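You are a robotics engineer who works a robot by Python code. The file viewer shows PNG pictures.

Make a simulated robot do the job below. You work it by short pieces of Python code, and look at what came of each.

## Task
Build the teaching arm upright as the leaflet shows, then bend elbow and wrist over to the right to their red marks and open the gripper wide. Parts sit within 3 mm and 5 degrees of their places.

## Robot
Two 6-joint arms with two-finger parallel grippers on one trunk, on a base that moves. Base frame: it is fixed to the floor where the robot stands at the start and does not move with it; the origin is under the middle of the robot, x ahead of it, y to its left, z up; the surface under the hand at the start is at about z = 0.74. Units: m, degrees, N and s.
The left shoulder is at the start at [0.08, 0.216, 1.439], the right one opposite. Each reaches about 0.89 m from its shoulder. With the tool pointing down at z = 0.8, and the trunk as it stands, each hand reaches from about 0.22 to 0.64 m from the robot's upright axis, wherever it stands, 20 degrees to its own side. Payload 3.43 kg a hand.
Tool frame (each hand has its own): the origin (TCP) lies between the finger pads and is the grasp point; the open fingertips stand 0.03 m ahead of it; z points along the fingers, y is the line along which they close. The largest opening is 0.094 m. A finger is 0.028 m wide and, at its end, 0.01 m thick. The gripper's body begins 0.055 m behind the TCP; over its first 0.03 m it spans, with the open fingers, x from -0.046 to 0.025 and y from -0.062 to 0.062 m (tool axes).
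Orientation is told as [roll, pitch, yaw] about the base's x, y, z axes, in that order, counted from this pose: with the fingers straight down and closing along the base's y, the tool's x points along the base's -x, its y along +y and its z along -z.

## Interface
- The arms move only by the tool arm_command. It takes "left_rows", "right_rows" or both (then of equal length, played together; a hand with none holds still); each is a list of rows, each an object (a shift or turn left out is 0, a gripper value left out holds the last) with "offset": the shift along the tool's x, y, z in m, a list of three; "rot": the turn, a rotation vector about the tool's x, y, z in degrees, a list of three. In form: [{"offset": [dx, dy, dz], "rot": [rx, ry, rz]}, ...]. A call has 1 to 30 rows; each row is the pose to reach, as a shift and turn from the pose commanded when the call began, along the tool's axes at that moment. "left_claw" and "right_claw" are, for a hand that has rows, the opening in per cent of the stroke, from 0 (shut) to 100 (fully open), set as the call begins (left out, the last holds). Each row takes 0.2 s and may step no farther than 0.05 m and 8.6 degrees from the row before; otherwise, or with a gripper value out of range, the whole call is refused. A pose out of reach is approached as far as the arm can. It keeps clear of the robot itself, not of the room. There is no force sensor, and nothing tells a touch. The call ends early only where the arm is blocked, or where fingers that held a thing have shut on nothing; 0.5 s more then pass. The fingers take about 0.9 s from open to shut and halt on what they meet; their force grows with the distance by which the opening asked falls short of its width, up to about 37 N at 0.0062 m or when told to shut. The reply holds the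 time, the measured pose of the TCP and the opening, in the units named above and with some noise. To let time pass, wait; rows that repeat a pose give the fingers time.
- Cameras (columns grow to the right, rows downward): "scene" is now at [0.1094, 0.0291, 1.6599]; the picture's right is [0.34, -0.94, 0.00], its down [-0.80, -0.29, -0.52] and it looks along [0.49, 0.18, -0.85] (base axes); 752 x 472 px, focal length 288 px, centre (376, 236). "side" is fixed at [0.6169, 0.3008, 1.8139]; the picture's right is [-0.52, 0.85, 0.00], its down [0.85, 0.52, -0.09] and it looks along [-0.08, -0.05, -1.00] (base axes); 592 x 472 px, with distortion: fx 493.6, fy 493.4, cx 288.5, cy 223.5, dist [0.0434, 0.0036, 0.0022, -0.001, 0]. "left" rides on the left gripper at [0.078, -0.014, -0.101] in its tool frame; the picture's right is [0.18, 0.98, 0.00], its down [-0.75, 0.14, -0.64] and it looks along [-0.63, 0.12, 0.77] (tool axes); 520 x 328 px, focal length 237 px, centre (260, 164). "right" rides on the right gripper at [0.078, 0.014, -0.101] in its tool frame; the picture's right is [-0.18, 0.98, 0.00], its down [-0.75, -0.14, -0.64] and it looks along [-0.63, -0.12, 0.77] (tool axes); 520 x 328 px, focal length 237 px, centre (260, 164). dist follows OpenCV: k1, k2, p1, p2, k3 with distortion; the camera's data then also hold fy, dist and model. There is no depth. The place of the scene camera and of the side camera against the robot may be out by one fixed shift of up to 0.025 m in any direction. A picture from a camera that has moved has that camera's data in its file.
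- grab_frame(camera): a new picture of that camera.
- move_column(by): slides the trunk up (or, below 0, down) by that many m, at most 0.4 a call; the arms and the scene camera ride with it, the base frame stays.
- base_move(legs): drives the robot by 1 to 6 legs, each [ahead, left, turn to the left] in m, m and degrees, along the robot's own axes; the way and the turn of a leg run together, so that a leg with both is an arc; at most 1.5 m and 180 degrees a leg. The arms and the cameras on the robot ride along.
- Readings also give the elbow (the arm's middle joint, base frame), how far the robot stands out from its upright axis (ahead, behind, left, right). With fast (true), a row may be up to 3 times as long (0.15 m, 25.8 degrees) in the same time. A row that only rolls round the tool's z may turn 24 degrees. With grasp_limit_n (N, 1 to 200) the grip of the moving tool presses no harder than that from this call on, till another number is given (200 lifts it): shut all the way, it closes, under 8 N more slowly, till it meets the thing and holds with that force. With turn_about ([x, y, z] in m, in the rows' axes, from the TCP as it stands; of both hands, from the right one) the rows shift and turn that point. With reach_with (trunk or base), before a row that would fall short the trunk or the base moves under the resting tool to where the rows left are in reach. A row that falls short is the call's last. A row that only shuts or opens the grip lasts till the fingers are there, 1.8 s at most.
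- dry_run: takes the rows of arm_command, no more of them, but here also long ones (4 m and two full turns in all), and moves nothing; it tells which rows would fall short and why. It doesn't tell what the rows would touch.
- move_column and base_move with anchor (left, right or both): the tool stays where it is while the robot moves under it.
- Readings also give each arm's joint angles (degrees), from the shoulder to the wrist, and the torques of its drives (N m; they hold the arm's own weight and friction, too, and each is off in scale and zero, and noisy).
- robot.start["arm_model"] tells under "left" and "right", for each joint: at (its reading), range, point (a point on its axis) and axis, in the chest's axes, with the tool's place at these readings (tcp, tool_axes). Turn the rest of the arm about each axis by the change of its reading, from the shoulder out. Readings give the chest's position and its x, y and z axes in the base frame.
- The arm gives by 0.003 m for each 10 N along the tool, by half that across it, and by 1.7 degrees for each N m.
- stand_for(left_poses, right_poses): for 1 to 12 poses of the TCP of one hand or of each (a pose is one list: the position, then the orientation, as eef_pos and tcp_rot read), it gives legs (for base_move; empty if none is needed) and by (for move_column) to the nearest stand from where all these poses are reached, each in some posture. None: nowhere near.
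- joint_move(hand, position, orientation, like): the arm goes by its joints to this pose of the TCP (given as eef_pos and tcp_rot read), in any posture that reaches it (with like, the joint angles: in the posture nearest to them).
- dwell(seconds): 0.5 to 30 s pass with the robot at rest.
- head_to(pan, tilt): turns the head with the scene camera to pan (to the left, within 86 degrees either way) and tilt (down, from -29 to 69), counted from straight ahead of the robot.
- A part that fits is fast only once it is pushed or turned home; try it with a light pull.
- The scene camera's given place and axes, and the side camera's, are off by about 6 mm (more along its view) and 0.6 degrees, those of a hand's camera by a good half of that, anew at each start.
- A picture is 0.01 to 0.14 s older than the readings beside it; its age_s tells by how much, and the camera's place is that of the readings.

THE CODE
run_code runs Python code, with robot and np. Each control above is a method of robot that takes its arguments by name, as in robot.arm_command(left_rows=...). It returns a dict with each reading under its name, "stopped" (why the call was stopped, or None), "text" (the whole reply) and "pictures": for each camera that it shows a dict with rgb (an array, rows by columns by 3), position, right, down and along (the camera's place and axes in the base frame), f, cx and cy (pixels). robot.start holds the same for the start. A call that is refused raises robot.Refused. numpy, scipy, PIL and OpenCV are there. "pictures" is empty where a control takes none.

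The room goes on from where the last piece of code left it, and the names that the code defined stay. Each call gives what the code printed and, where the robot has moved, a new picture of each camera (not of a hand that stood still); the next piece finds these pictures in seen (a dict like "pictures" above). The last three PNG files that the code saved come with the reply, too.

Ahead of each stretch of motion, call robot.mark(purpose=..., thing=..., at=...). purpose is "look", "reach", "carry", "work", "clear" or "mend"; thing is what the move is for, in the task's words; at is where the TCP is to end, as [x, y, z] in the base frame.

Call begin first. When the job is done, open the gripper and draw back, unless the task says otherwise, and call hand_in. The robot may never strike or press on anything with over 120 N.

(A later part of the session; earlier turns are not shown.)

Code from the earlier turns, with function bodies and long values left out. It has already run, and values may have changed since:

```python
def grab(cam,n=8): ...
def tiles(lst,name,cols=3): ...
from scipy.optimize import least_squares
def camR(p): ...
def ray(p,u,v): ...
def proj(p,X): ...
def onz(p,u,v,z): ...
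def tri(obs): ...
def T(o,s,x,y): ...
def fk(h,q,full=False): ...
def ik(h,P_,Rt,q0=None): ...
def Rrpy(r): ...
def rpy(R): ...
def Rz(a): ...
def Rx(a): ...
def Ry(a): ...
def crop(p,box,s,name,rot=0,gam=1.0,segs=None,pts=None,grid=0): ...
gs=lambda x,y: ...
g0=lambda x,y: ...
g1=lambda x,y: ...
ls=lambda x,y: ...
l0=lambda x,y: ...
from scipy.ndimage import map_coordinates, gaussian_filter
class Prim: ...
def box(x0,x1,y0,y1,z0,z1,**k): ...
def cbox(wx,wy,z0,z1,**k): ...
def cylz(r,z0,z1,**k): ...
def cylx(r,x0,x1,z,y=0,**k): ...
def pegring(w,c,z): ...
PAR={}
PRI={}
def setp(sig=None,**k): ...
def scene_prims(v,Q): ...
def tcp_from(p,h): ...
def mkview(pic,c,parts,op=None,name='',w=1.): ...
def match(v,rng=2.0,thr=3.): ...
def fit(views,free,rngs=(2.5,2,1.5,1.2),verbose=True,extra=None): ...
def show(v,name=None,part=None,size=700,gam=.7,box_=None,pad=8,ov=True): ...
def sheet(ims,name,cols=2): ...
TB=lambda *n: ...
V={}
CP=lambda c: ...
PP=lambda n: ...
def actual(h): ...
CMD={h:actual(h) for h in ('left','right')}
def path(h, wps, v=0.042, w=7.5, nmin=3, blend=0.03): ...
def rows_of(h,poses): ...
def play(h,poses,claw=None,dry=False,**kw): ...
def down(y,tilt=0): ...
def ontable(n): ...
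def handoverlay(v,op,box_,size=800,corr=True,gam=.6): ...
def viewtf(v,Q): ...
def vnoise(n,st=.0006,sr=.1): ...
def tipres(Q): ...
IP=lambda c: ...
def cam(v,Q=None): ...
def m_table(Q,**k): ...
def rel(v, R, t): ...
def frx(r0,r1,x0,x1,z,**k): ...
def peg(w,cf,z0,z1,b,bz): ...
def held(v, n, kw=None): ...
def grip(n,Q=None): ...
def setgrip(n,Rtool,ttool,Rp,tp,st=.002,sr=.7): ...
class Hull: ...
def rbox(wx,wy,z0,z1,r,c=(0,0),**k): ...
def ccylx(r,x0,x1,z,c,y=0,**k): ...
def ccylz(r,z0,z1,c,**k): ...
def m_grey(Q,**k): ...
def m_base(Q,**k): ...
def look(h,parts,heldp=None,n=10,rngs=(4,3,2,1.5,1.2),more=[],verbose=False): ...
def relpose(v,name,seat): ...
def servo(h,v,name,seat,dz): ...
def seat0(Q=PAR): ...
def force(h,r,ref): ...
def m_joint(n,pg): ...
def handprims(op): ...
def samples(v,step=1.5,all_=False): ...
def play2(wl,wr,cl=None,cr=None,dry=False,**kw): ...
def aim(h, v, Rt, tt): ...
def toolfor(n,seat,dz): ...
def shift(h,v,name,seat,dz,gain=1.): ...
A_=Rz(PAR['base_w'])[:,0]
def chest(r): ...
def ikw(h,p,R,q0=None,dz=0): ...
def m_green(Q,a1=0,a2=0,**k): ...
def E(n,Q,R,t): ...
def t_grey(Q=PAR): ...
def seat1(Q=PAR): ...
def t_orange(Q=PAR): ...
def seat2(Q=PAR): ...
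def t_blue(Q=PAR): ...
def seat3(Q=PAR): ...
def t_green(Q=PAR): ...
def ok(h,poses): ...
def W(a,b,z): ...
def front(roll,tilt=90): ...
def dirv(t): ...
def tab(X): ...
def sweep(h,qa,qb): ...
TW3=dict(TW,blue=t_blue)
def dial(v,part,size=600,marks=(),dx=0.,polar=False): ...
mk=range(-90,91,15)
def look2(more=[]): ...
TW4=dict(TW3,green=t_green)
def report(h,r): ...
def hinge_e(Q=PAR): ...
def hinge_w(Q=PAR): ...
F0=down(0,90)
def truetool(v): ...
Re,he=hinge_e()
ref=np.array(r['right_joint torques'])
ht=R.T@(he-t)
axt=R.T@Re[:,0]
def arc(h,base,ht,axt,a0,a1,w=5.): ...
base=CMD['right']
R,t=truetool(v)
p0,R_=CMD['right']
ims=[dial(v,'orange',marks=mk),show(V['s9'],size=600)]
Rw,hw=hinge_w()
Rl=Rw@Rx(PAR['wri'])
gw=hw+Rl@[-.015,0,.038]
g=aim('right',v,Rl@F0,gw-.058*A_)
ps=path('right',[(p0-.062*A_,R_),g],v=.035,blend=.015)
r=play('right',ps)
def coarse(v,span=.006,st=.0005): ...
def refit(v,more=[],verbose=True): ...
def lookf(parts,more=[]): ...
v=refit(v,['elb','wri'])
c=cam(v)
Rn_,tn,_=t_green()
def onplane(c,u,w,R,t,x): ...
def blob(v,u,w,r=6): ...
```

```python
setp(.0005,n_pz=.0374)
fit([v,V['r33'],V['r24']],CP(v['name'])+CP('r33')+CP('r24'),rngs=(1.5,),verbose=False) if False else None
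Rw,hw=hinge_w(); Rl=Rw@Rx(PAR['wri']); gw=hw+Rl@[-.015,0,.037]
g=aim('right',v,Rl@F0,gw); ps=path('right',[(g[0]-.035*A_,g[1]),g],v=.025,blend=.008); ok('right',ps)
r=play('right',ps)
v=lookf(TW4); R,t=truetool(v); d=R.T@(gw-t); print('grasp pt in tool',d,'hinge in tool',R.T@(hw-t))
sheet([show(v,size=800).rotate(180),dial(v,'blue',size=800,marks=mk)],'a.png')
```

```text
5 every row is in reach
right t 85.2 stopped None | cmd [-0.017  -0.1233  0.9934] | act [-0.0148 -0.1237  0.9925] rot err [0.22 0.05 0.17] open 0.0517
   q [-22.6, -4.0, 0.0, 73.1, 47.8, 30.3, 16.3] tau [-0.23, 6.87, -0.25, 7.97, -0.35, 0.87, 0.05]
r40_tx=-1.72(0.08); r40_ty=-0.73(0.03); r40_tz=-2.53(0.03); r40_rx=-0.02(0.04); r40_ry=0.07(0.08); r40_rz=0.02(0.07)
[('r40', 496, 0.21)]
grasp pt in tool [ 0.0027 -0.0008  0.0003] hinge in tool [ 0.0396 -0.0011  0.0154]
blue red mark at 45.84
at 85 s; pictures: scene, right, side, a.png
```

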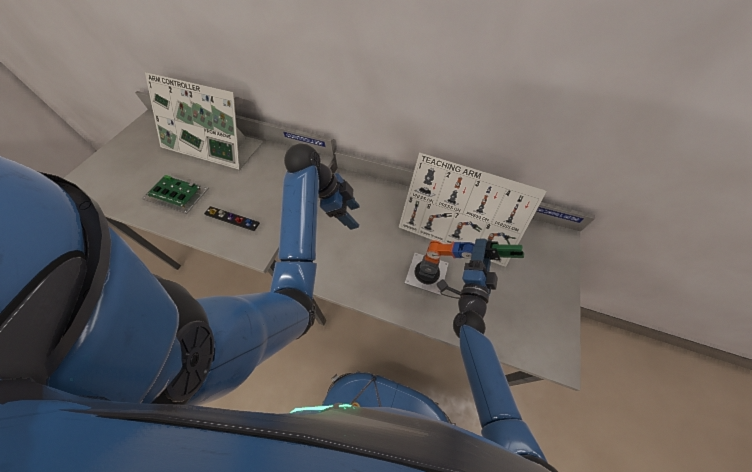

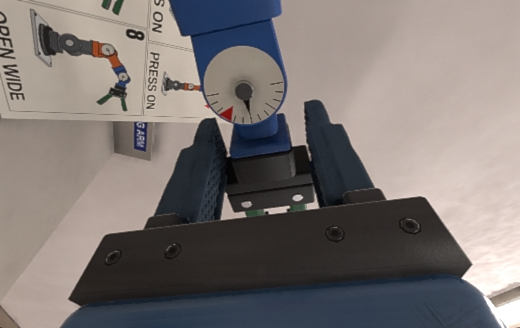

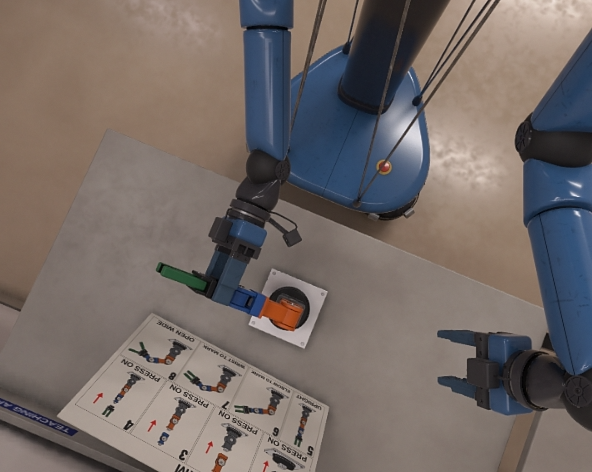

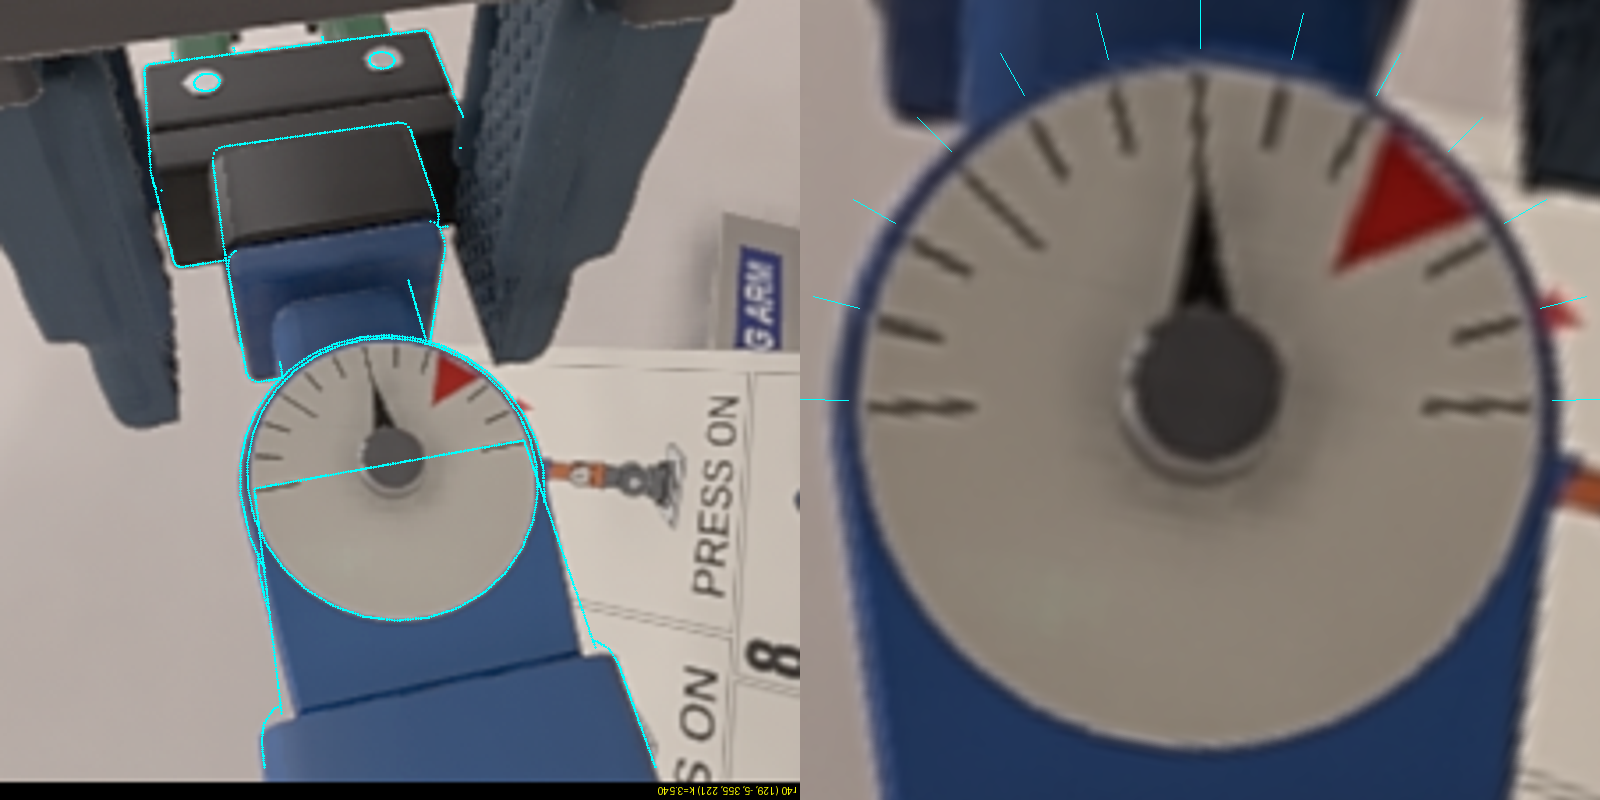

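```python
ref=np.array(r['right_joint torques'])
p,Rc=CMD['right']; g=(p+Rc@[.0017,-.0008,0],Rc)
r=play('right',[g],claw=0); force('right',r,ref)
v=lookf(TW4,['wri']); R,t=truetool(v); Rw,hw=hinge_w(); ht=R.T@(hw-t); axt=R.T@Rw[:,0]; print('hinge in tool',ht,axt,'wri',PAR['wri'])
assert .028<r['right_opening']<.04 and abs(ht[1])<.0015
base=CMD['right']; ps=arc('right',base,ht,axt,0,45.3-np.clip(PAR['wri'],-1,1)); ok('right',ps)
robot.mark(purpose='work',thing='bend the wrist to its red mark',at=ps[-1][0].tolist())
r=play('right',ps); force('right',r,ref)
setp(2.,wri=45)
v=lookf(TW4,['wri','elb'])
sheet([show(v,size=800).rotate(180),dial(v,'blue',size=800,marks=mk)],'a.png')
```

```text
right t 86.0 stopped None | cmd [-0.017  -0.1223  0.9918] | act [-0.0156 -0.1235  0.9918] rot err [0.29 0.16 0.07] open 0.0371
   q [-22.7, -3.8, 0.0, 72.5, 47.8, 30.7, 16.6] tau [0.22, 7.33, -0.55, 7.54, -0.41, 0.76, 0.04]
   force on tool (ahead,left,up) [-1.1 -0.3  0.5] dtau [ 0.45  0.46 -0.43 -0.06 -0.11 -0.01]
r41_tx=-1.26(0.09); r41_ty=0.02(0.04); r41_tz=-3.50(0.06); r41_rx=-0.11(0.07); r41_ry=0.10(0.09); r41_rz=-0.03(0.07); wri=-0.62(0.12)
[('r41', 449, 0.22)]
hinge in tool [0.0381 0.     0.0155] [-0.0021 -0.0001  1.    ] wri -0.6210150988527121
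11 every row is in reach
right t 88.6 stopped None | cmd [-0.0167 -0.1259  0.9623] | act [-0.0162 -0.1265  0.9621] rot err [ 0.24 -0.06 -0.29] open 0.0371
   q [-22.5, -0.8, 0.0, 62.9, 40.2, 35.9, 71.3] tau [-2.9, 7.56, -0.01, 7.5, -1.0, 0.26, 0.12]
   force on tool (ahead,left,up) [ 1.8 -5.8 -0.2] dtau [-2.67  0.69 -0.47 -0.65 -0.61  0.07]
r42_tx=-0.57(0.07); r42_ty=-0.63(0.05); r42_tz=-3.98(0.13); r42_rx=0.23(0.04); r42_ry=0.21(0.06); r42_rz=0.31(0.04); wri=45.10(0.10); elb=60.66(0.06)
[('r42', 621, 0.29)]
blue red mark at 44.89
at 89 s; pictures: scene, right, side, a.png
```

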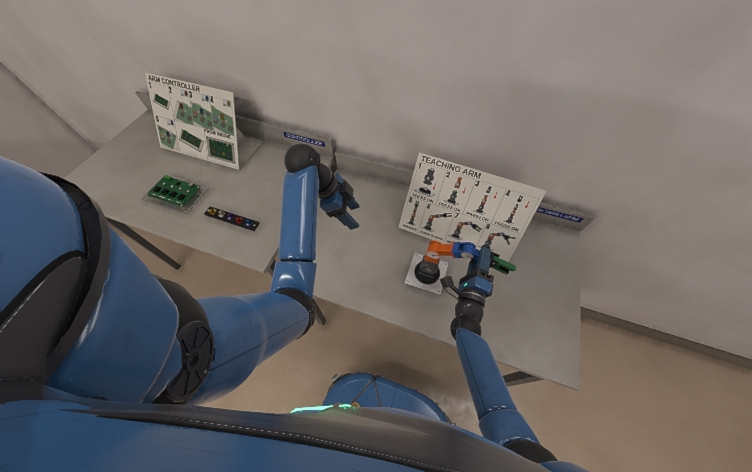

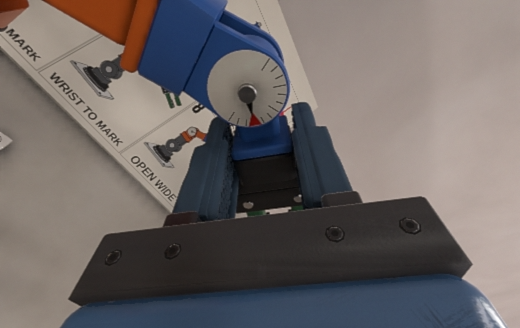

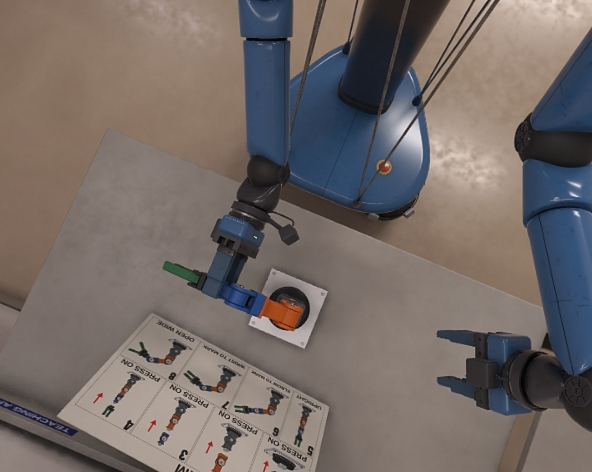

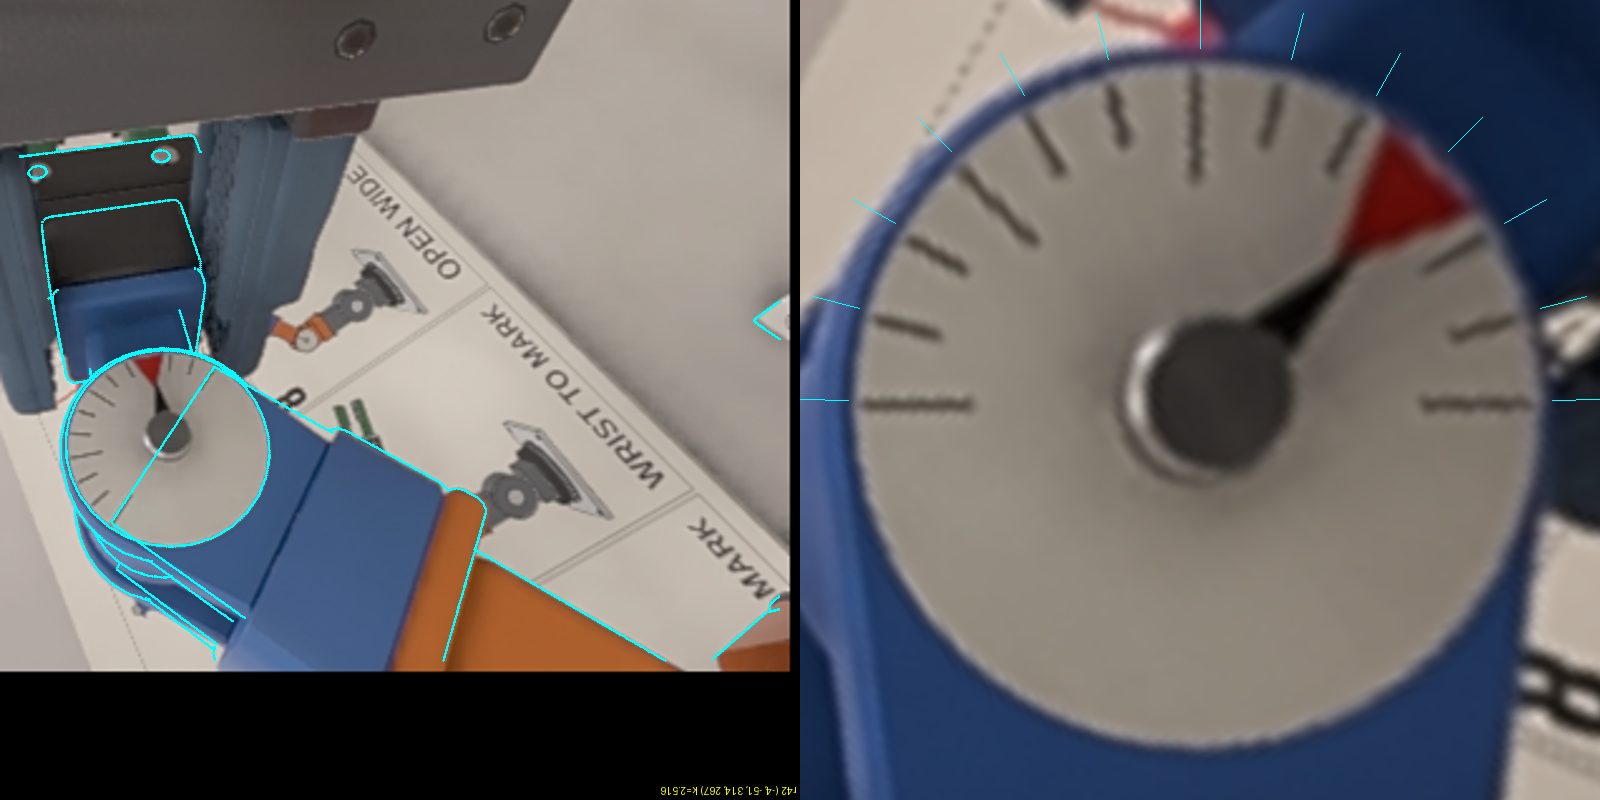

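```python
robot.mark(purpose='clear',thing='wrist of the teaching arm',at=(CMD['right'][0]-.055*A_).tolist())
p0,R_=CMD['right']; r=play('right',[(p0,R_)],claw=55); assert r['right_opening']>.048
setp(.5,elb=60.4); v=lookf(TW4,['wri','elb']); setp(.7,jaw1=0,jaw2=0)
def jawframe(s,Q=PAR):
    R,t,k=t_green(Q); return R@Rx(-s*k['a1' if s>0 else 'a2']),t+R@[0,s*.0156,Q['n_pz']]
Rj,pj=jawframe(1); gj=pj+Rj@[-.020,-.001,.050]
g=aim('right',v,Rj@F0,gj-.026*A_)
r=play('right',path('right',[(p0-.05*A_,R_)],v=.035))
robot.mark(purpose='reach',thing='upper jaw of the teaching arm gripper',at=gj.tolist())
ps=path('right',[(g[0]-.02*A_,g[1]),g],v=.03,blend=.012); ok('right',ps)
r=play('right',ps,claw=19.5)
v=lookf(TW4,['jaw1','jaw2']); R,t=truetool(v); print('grasp pt in tool',R.T@(gj-t))
sheet([show(v,size=800,box_=(180,0,350,215)).rotate(180),show(v,size=800,box_=(180,0,350,215),ov=False,gam=.55).rotate(180)],'a.png')
```

```text
right t 89.5 stopped None | cmd [-0.0167 -0.1259  0.9623] | act [-0.0156 -0.126   0.9612] rot err [ 0.32 -0.08 -0.13] open 0.0521
   q [-22.7, -0.8, 0.0, 62.9, 40.5, 35.9, 71.1] tau [-0.32, 7.5, -0.33, 7.98, -0.37, 1.03, 0.06]
r43_tx=-1.47(0.07); r43_ty=0.19(0.05); r43_tz=-4.01(0.13); r43_rx=0.52(0.04); r43_ry=0.01(0.03); r43_rz=-0.17(0.05); wri=45.53(0.07); elb=61.21(0.07)
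[('r43', 654, 0.25)]
right t 90.5 stopped None | cmd [-0.0667 -0.1259  0.9623] | act [-0.0654 -0.1275  0.9621] rot err [ 0.23  0.02 -0.27] open 0.0521
   q [-26.6, -8.3, 0.0, 70.8, 46.2, 38.0, 66.4] tau [0.09, 6.07, -0.95, 7.32, -0.57, 1.04, -0.02]
6 every row is in reach
right t 92.2 stopped None | cmd [-0.0472 -0.2136  0.9514] | act [-0.0459 -0.2138  0.9492] rot err [ 0.13 -0.1  -0.07] open 0.0178
   q [-5.9, -7.9, 0.0, 68.0, 11.1, 30.8, 96.4] tau [-0.5, 5.68, -0.91, 7.77, -0.06, 1.09, -0.03]
r44_tx=-0.10(0.18); r44_ty=0.83(0.06); r44_tz=-4.01(0.12); r44_rx=0.14(0.08); r44_ry=0.02(0.10); r44_rz=-0.03(0.11); jaw1=-0.15(0.12); jaw2=-0.61(0.14)
[('r44', 381, 0.2)]
grasp pt in tool [0.     0.0009 0.0242]
at 92 s; pictures: scene, right, side, a.png
```

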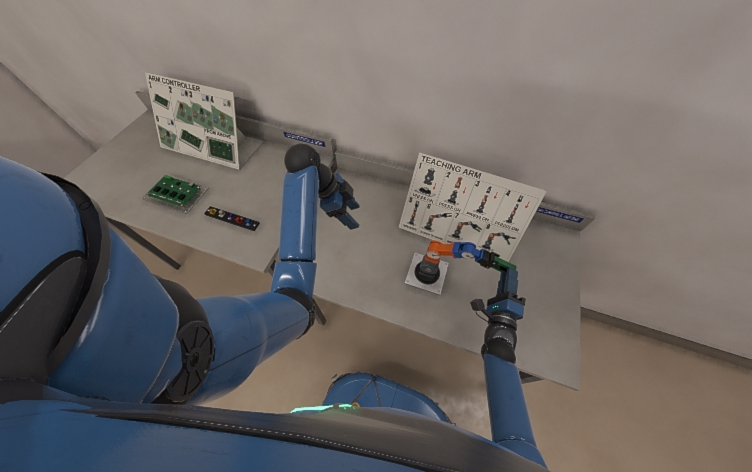

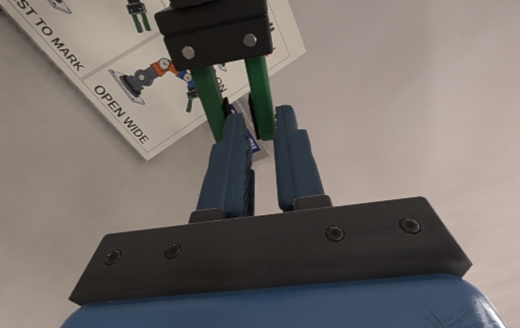

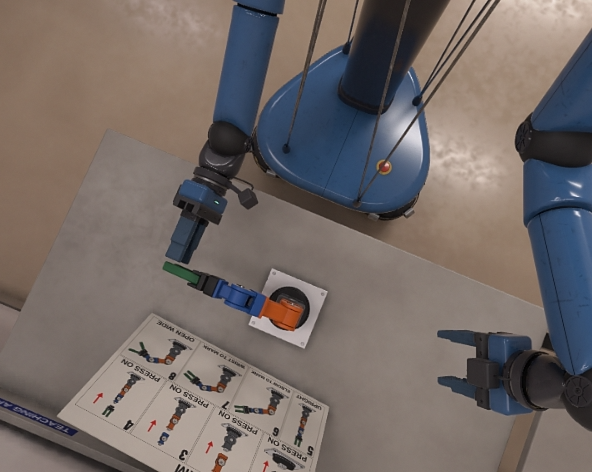

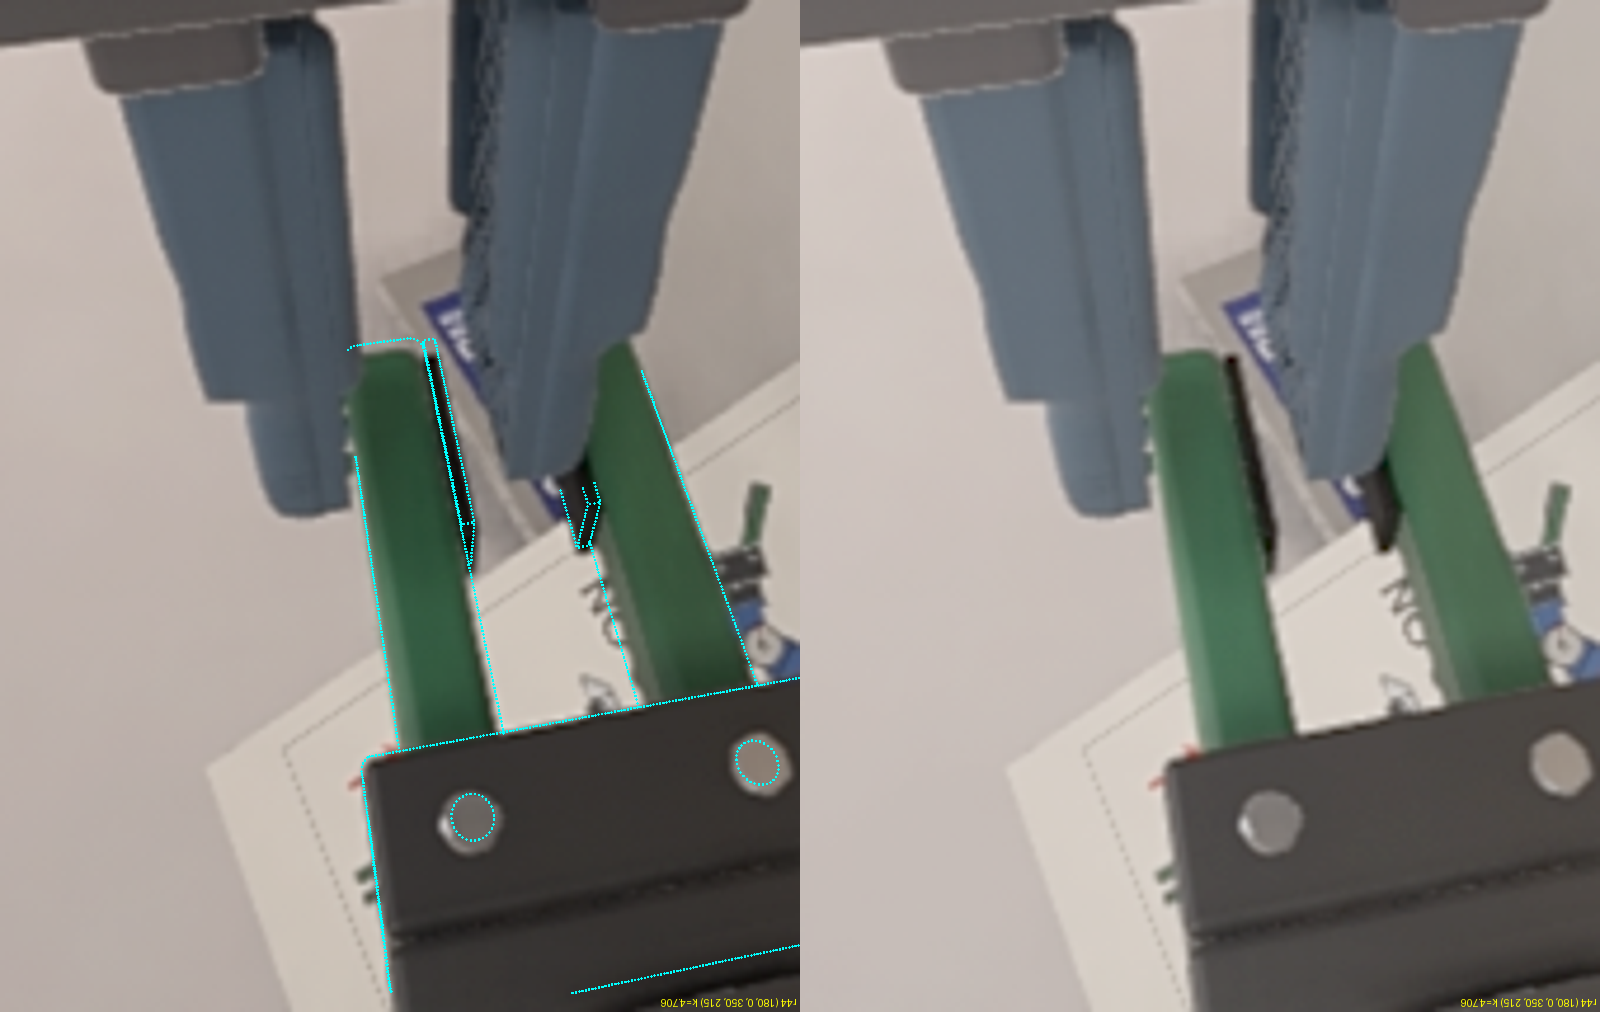

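```python
c=cam(v)
for q in ((347,510),(266,490),(247,402),(510,478),(588,445),(600,350)): print(onplane(c,350-q[0]/4.706,215-q[1]/4.706,R,t,.0135))
ref=np.array(r['right_joint torques'])
p,Rc=CMD['right']
r=play('right',[(p+Rc@[0,.0007,z],Rc) for z in (.003,.008,.014,.020,.023)]); force('right',r,ref)
v=lookf(TW4,['jaw1','jaw2']); R,t=truetool(v); print('grasp pt in tool',R.T@(gj-t))
sheet([show(v,size=800,box_=(170,0,350,215)).rotate(180),show(v,size=800,box_=(170,0,350,215),ov=False,gam=.55).rotate(180)],'a.png')
```

```text
[0.0135 0.0103 0.0305]
[0.0135 0.0194 0.0222]
[0.0135 0.0193 0.003 ]
[ 0.0135 -0.0102  0.0293]
[ 0.0135 -0.0197  0.0241]
[ 0.0135 -0.0186  0.0035]
right t 93.4 stopped None | cmd [-0.0242 -0.2138  0.9521] | act [-0.0243 -0.2138  0.9526] rot err [ 0.01 -0.11 -0.11] open 0.0178
   q [-5.5, -4.7, 0.0, 65.3, 10.6, 30.1, 96.8] tau [-1.07, 7.07, -0.76, 7.15, 0.1, 1.18, -0.02]
   force on tool (ahead,left,up) [-1.8  0.9  0.1] dtau [-0.57  1.39 -0.62  0.16  0.09  0.01]
r45_tx=0.09(0.14); r45_ty=1.28(0.03); r45_tz=-5.30(0.09); r45_rx=0.21(0.07); r45_ry=-0.16(0.09); r45_rz=-0.05(0.11); jaw1=0.07(0.11); jaw2=-0.69(0.15)
[('r45', 389, 0.21)]
grasp pt in tool [-0.001  -0.0008  0.0024]
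at 93 s; pictures: scene, right, side, a.png
```

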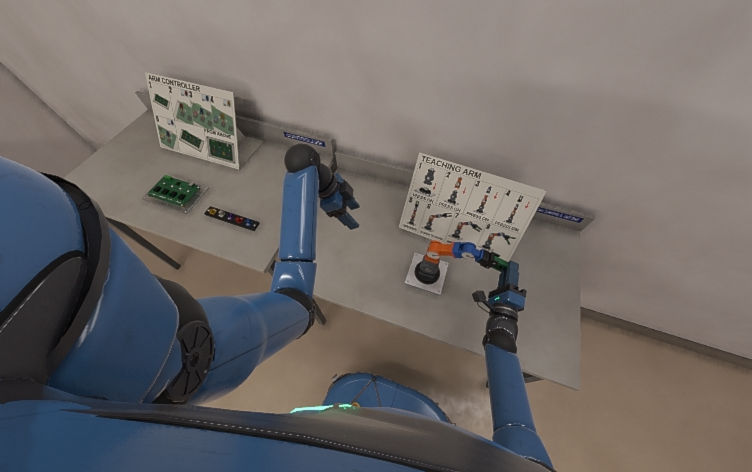

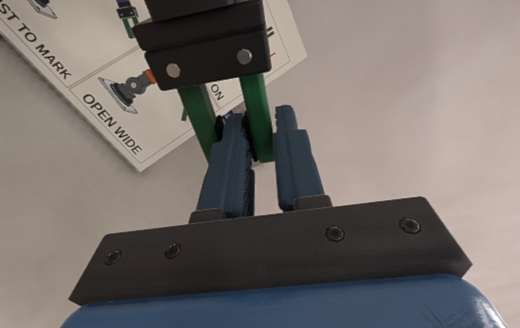

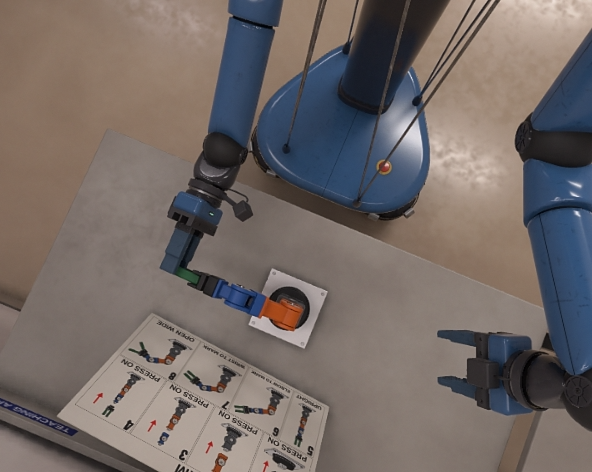

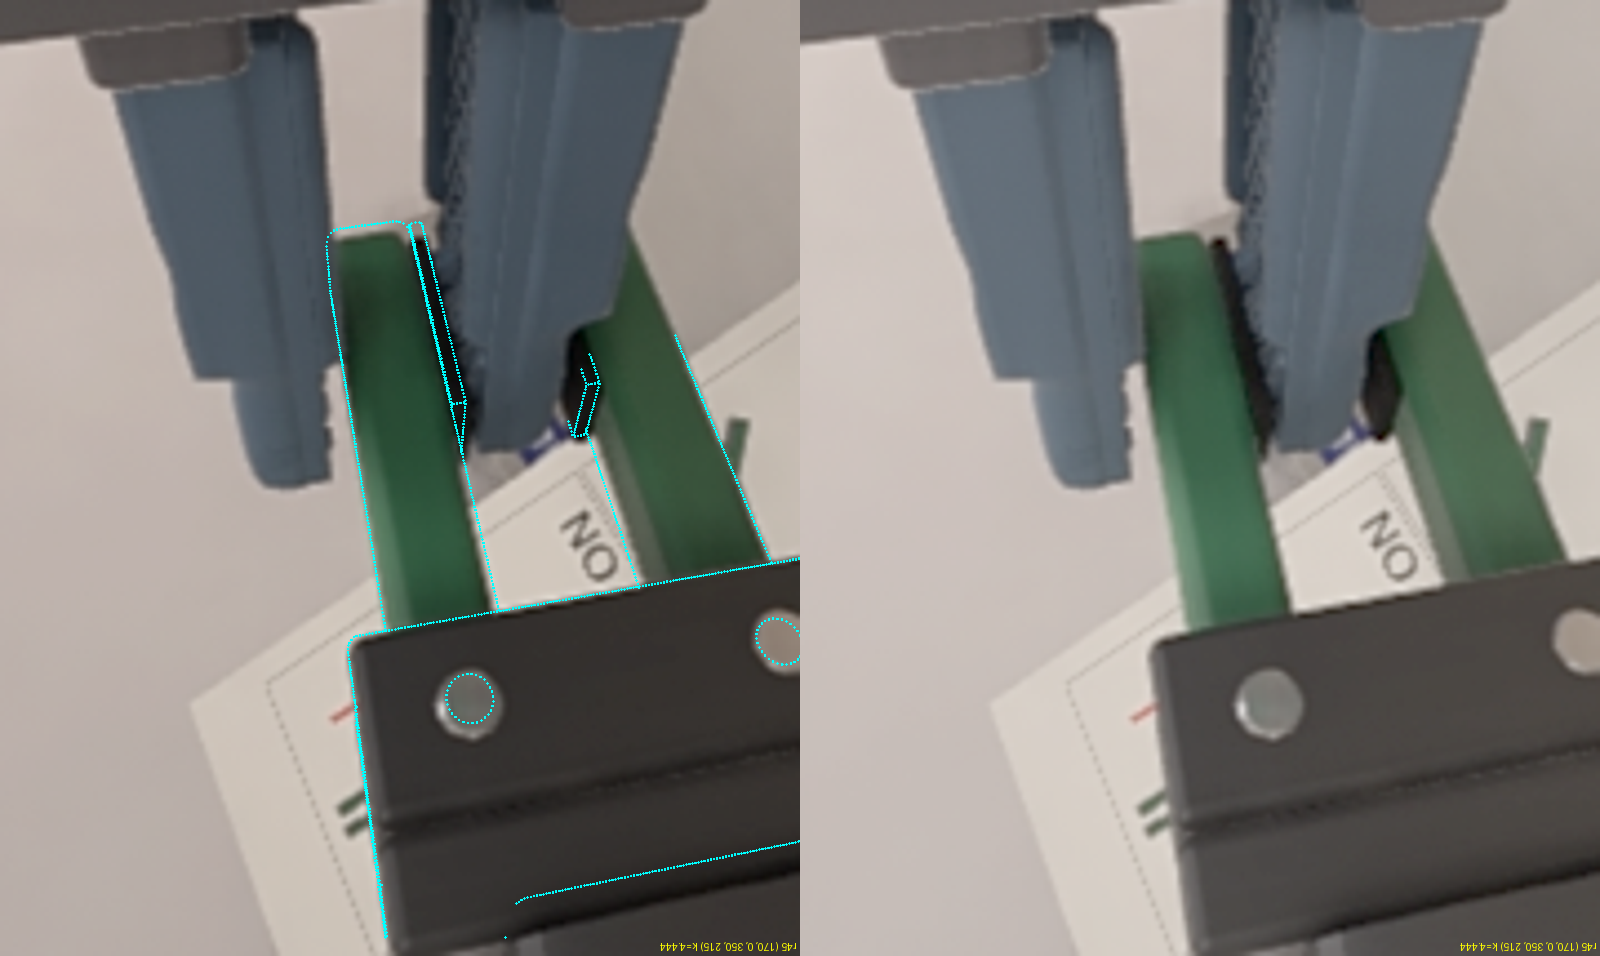

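```python
ref=np.array(r['right_joint torques'])
r=play('right',[CMD['right']],claw=0,grasp_limit_n=15); force('right',r,ref)
setp(.0005,n_pz=.0371); setp(.001,n_h=.102)
v=lookf(TW4,['jaw1','jaw2']); R,t=truetool(v); Rj,pj=jawframe(1); ht=R.T@(pj-t); axt=R.T@Rj[:,0]; print('pin in tool',ht,axt); j0=PAR['jaw1']
assert .009<r['right_opening']<.0175
base=CMD['right']; ok('right',arc('right',base,ht,axt,0,-36))
ps=arc('right',base,ht,axt,0,-24,w=4.5)
robot.mark(purpose='work',thing='open the gripper wide',at=arc('right',base,ht,axt,0,-30)[-1][0].tolist())
r=play('right',ps); force('right',r,ref)
setp(3.,jaw1=j0+24,jaw2=j0+24)
v=lookf(TW4,['jaw1','jaw2'])
sheet([show(v,size=800,box_=(110,0,350,215)).rotate(180),show(v,size=800,box_=(110,0,350,215),ov=False,gam=.55).rotate(180)],'a.png')
```

```text
right t 94.2 stopped None | cmd [-0.0242 -0.2138  0.9521] | act [-0.0242 -0.2136  0.9526] rot err [-0.09 -0.06 -0.09] open 0.0143
   q [-5.5, -4.7, 0.0, 65.4, 10.6, 30.0, 96.7] tau [-0.68, 6.97, -0.03, 8.28, 0.05, 1.53, 0.09]
   force on tool (ahead,left,up) [ 1.4  0.1 -1.9] dtau [ 0.39 -0.1   1.13 -0.05  0.35  0.11]
r46_tx=-0.10(0.13); r46_ty=1.22(0.03); r46_tz=-5.82(0.09); r46_rx=0.34(0.08); r46_ry=-0.04(0.09); r46_rz=-0.13(0.10); jaw1=0.19(0.12); jaw2=-0.75(0.13)
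[('r46', 358, 0.19)]
pin in tool [0.0492 0.0012 0.0226] [-0.0018  0.0005  1.    ]
9 every row is in reach
right t 95.9 stopped None | cmd [-0.0243 -0.2157  0.9725] | act [-0.0231 -0.216   0.9722] rot err [ 0.07  0.04 -0.04] open 0.0143
   q [-5.0, -6.8, 0.0, 72.0, 10.9, 25.3, 72.1] tau [-0.45, 6.27, 0.16, 6.69, 0.03, 1.26, 0.02]
   force on tool (ahead,left,up) [ 2.   0.  -0.3] dtau [ 0.62 -0.8  -0.46 -0.07  0.08  0.04]
r47_tx=-0.93(0.14); r47_ty=1.19(0.03); r47_tz=-5.26(0.09); r47_rx=0.31(0.08); r47_ry=0.02(0.11); r47_rz=-0.07(0.11); jaw1=24.01(0.12); jaw2=22.12(0.20)
[('r47', 311, 0.2)]
at 96 s; pictures: scene, right, side, a.png
```

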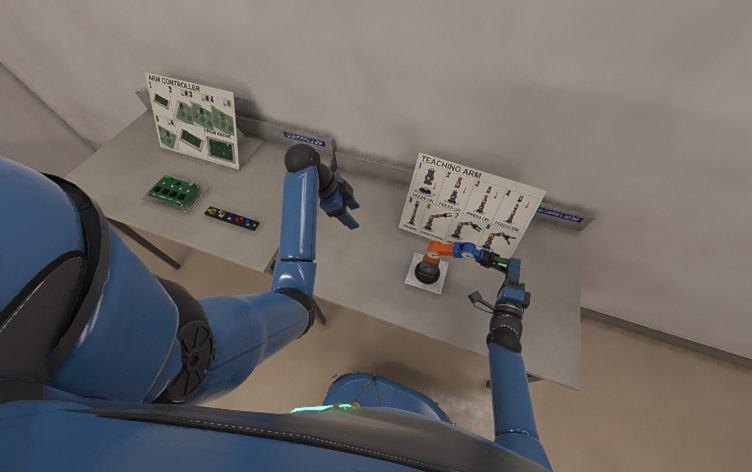

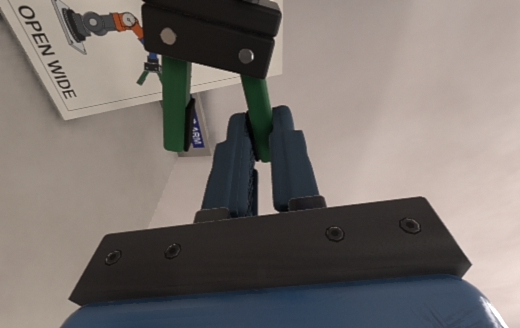

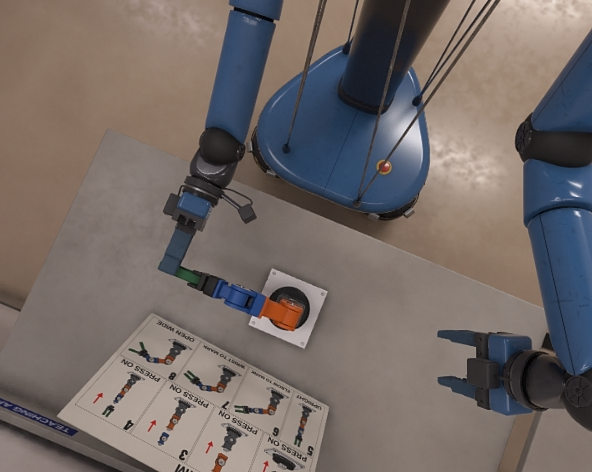

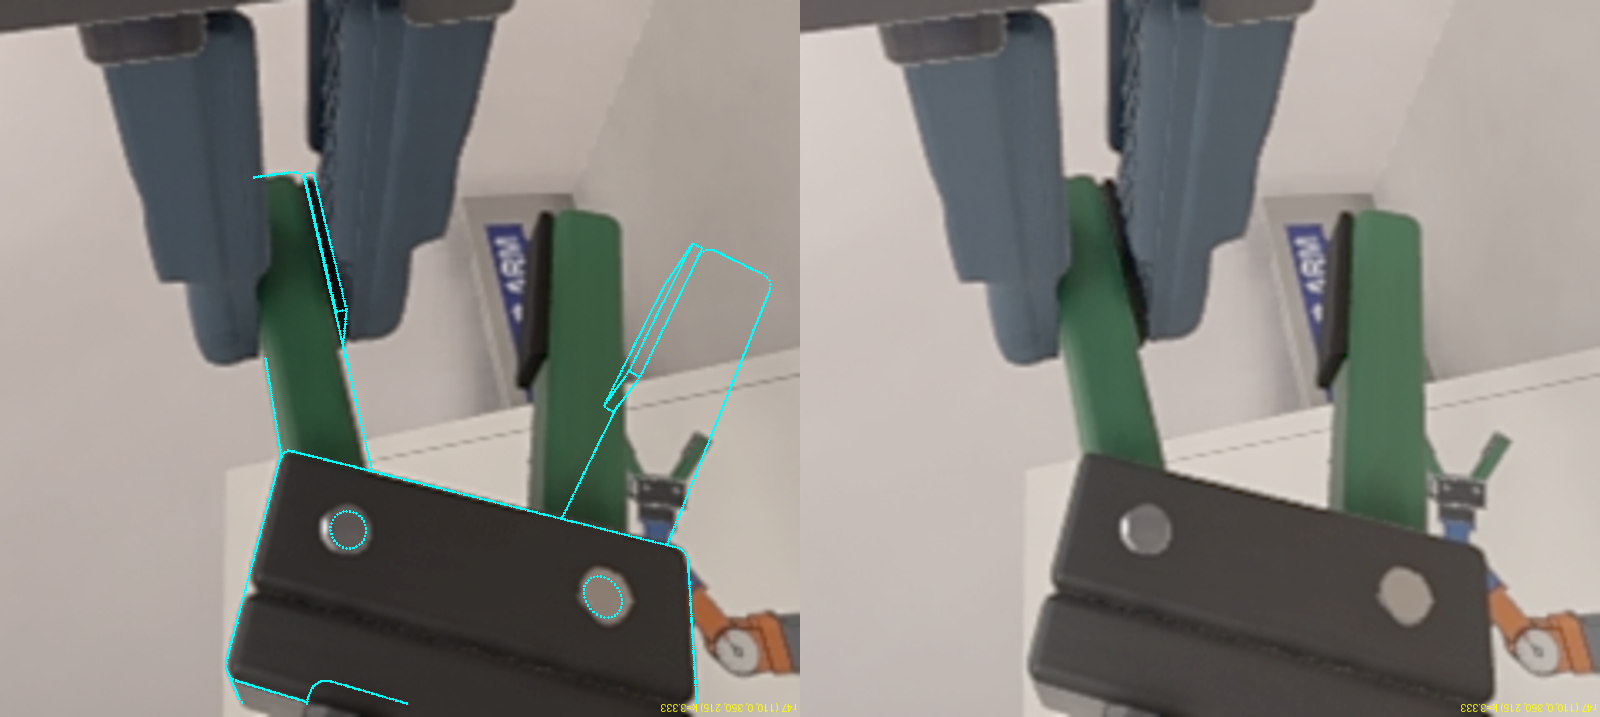

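```python
setp(1.,jaw2=-.5); fit([v],CP(v['name'])+['jaw1','jaw2'],rngs=(2,1.5,1.2))
crop(V['r40']['pic'],(25,0,145,120),11,'a.png')
crop(V['r37']['pic'],(95,100,185,180),14,'b.png')
```

```text
r47_tx=-0.95(0.13); r47_ty=1.19(0.03); r47_tz=-5.24(0.08); r47_rx=0.30(0.08); r47_ry=0.07(0.10); r47_rz=-0.08(0.09); jaw1=24.02(0.12); jaw2=-0.45(0.11)
[('r47', 424, 0.19)]
at 96 s; pictures: a.png, b.png
```

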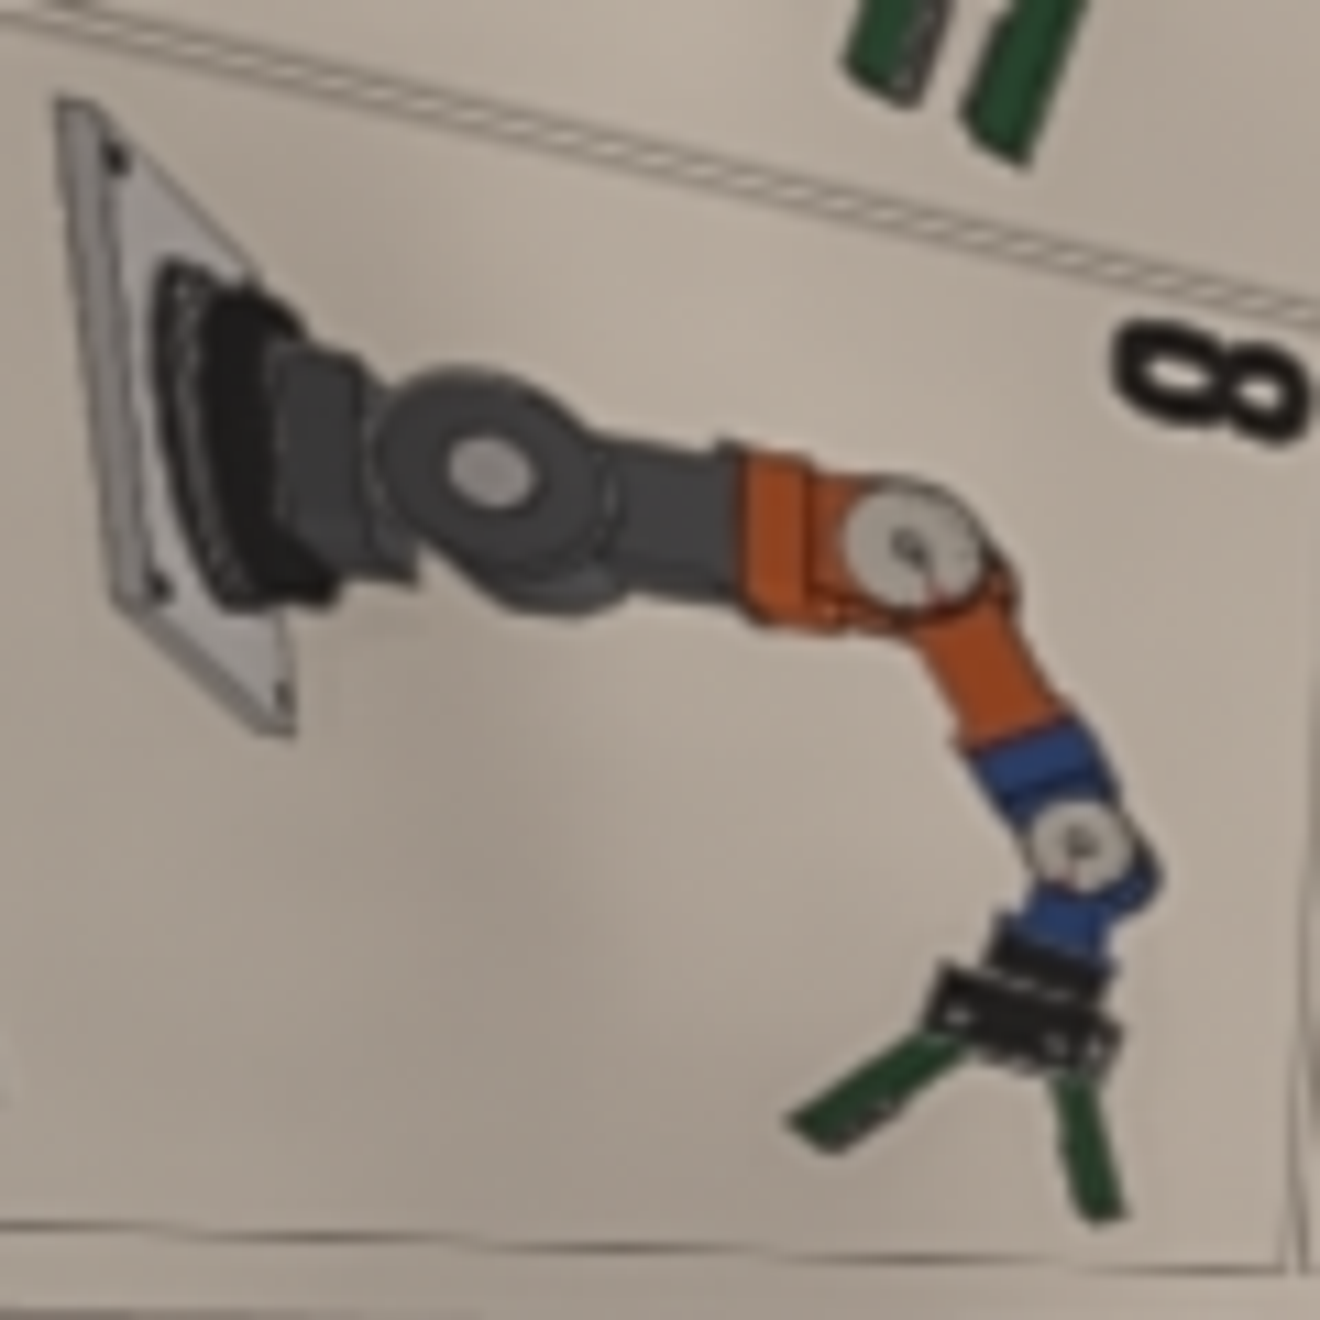

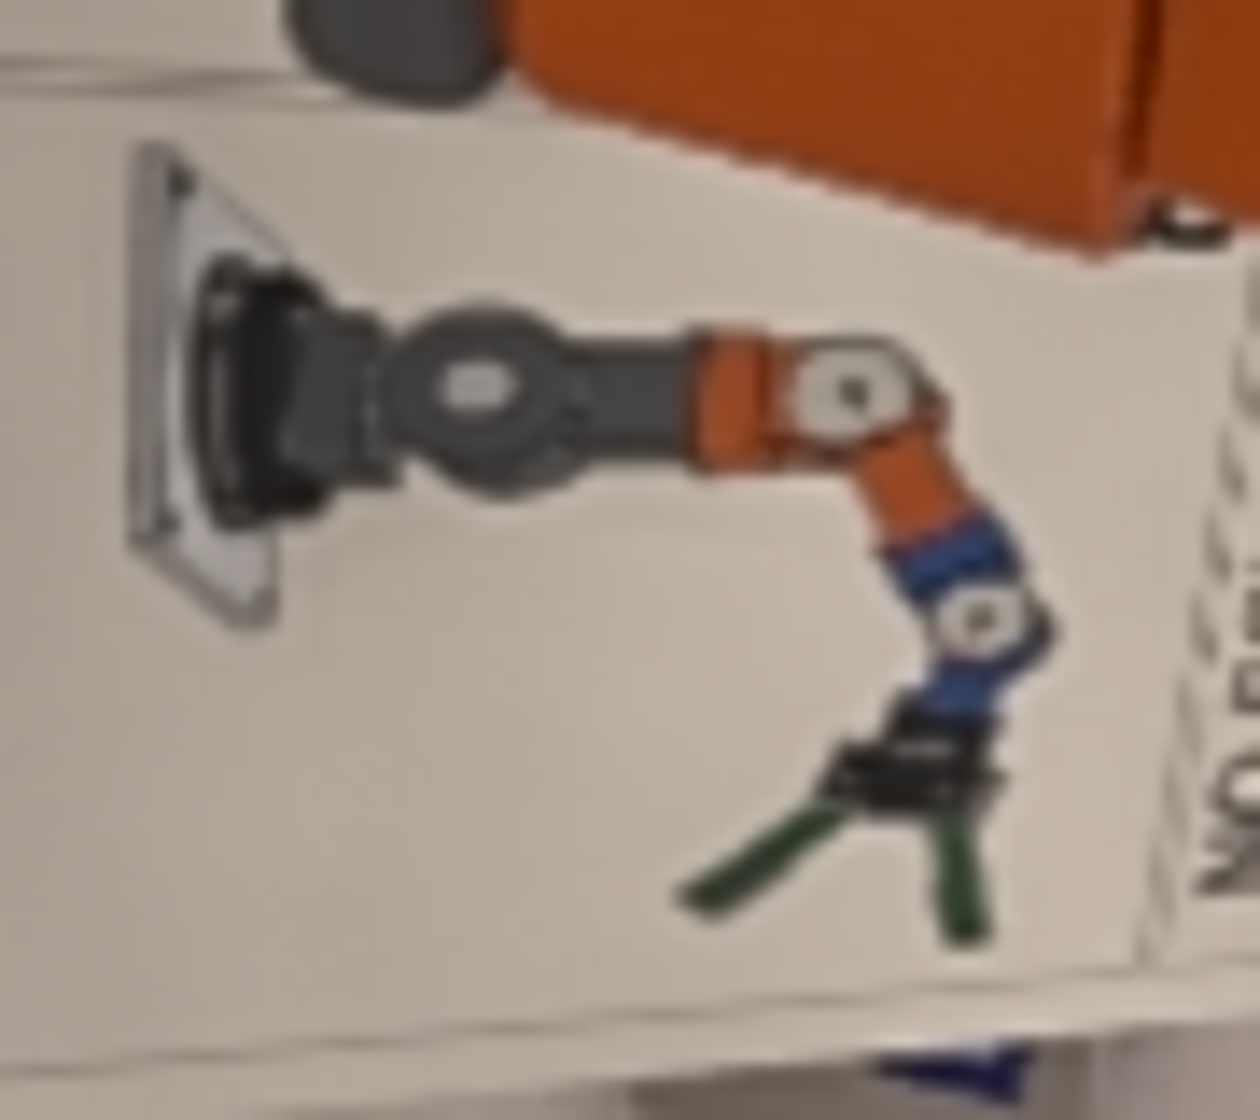

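```python
X=np.array([[-64,64,0],[-64,64,8],[-64,-64,0],[64,-64,8],[64,-64,0],[-24,0,77.3],[-21,0,181],[-18,-90.5,233.3],[-14,-166,229.3],[-14,-157.9,198.9],[18,-90.5,233.3],[22,0,77.3]])
U=np.array([[55,98],[88,103],[115,603],[295,738],[265,732],[490,470],[910,547],[1080,845],[1057,1047],[958,1017],[1112,872],[540,520]])
wt=np.array([1]*10+[.5,.3])[:,None]
def pj_(m,X): M=np.r_[m,1].reshape(3,4); h=np.c_[X/100,np.ones(len(X))]@M.T; return h[:,:2]/h[:,2:]*1000
m0=np.r_[np.linalg.lstsq(np.c_[X/100,np.ones(len(X))],U/1000,rcond=None)[0].T.ravel(),0,0,0]
s_=least_squares(lambda m:((pj_(m,X)-U)*wt).ravel(),m0); print(np.abs(s_.fun).max())
def back(u,a): return least_squares(lambda x:pj_(s_.x,np.array([[a,*x]]))[0]-u,[-180,200]).x
for nm,u0,u1,a in (('lower',(920,1030),(785,1122),-7.5),('upper',(1092,1080),(1127,1215),7.5)):
    d=back(u1,a)-back(u0,a); print(nm,np.degrees(np.arctan2(-d[0],d[1]))-105,np.linalg.norm(d))
for nm,u,pin in (('lower',(812,1138),(-157.9,198.9)),('upper',(1103,1220),(-166,229.3))):
    d=back(u,0)-pin; print(nm,np.degrees(np.arctan2(-d[0],d[1]))-105,np.linalg.norm(d))
```

```text
5.2887136626241045
lower 30.20567158136484 55.28208419778581
upper -30.682344494853098 57.439855411457174
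lower 29.801342040069272 65.41502320666994
upper -29.179678247360883 68.28809329938649
at 96 s; pictures: none, as the robot has not moved
```

```python
r=play('right',arc('right',base,ht,axt,-24,-31,w=3)); force('right',r,ref)
setp(2.,jaw1=30.5)
v=lookf(TW4,['jaw1','jaw2']); R,t=truetool(v); Rj,pj=jawframe(1); print('pin in tool',R.T@(pj-t))
sheet([show(v,size=800,box_=(110,0,350,215)).rotate(180)],'a.png')
```

```text
right t 96.9 stopped None | cmd [-0.0243 -0.2147  0.9784] | act [-0.0254 -0.2145  0.9785] rot err [ 0.29 -0.03 -0.08] open 0.0143
   q [-5.3, -7.4, 0.0, 73.8, 12.1, 24.2, 64.1] tau [0.13, 5.87, -0.56, 7.09, 0.05, 1.19, -0.19]
   force on tool (ahead,left,up) [ 2.1  0.5 -0.1] dtau [ 1.2  -1.2  -0.06 -0.05  0.01 -0.17]
r48_tx=1.17(0.14); r48_ty=1.15(0.06); r48_tz=-5.85(0.10); r48_rx=0.26(0.10); r48_ry=0.05(0.10); r48_rz=-0.01(0.09); jaw1=30.73(0.14); jaw2=-1.23(0.12)
[('r48', 410, 0.31)]
pin in tool [0.0493 0.0015 0.0225]
at 97 s; pictures: scene, right, side, a.png
```

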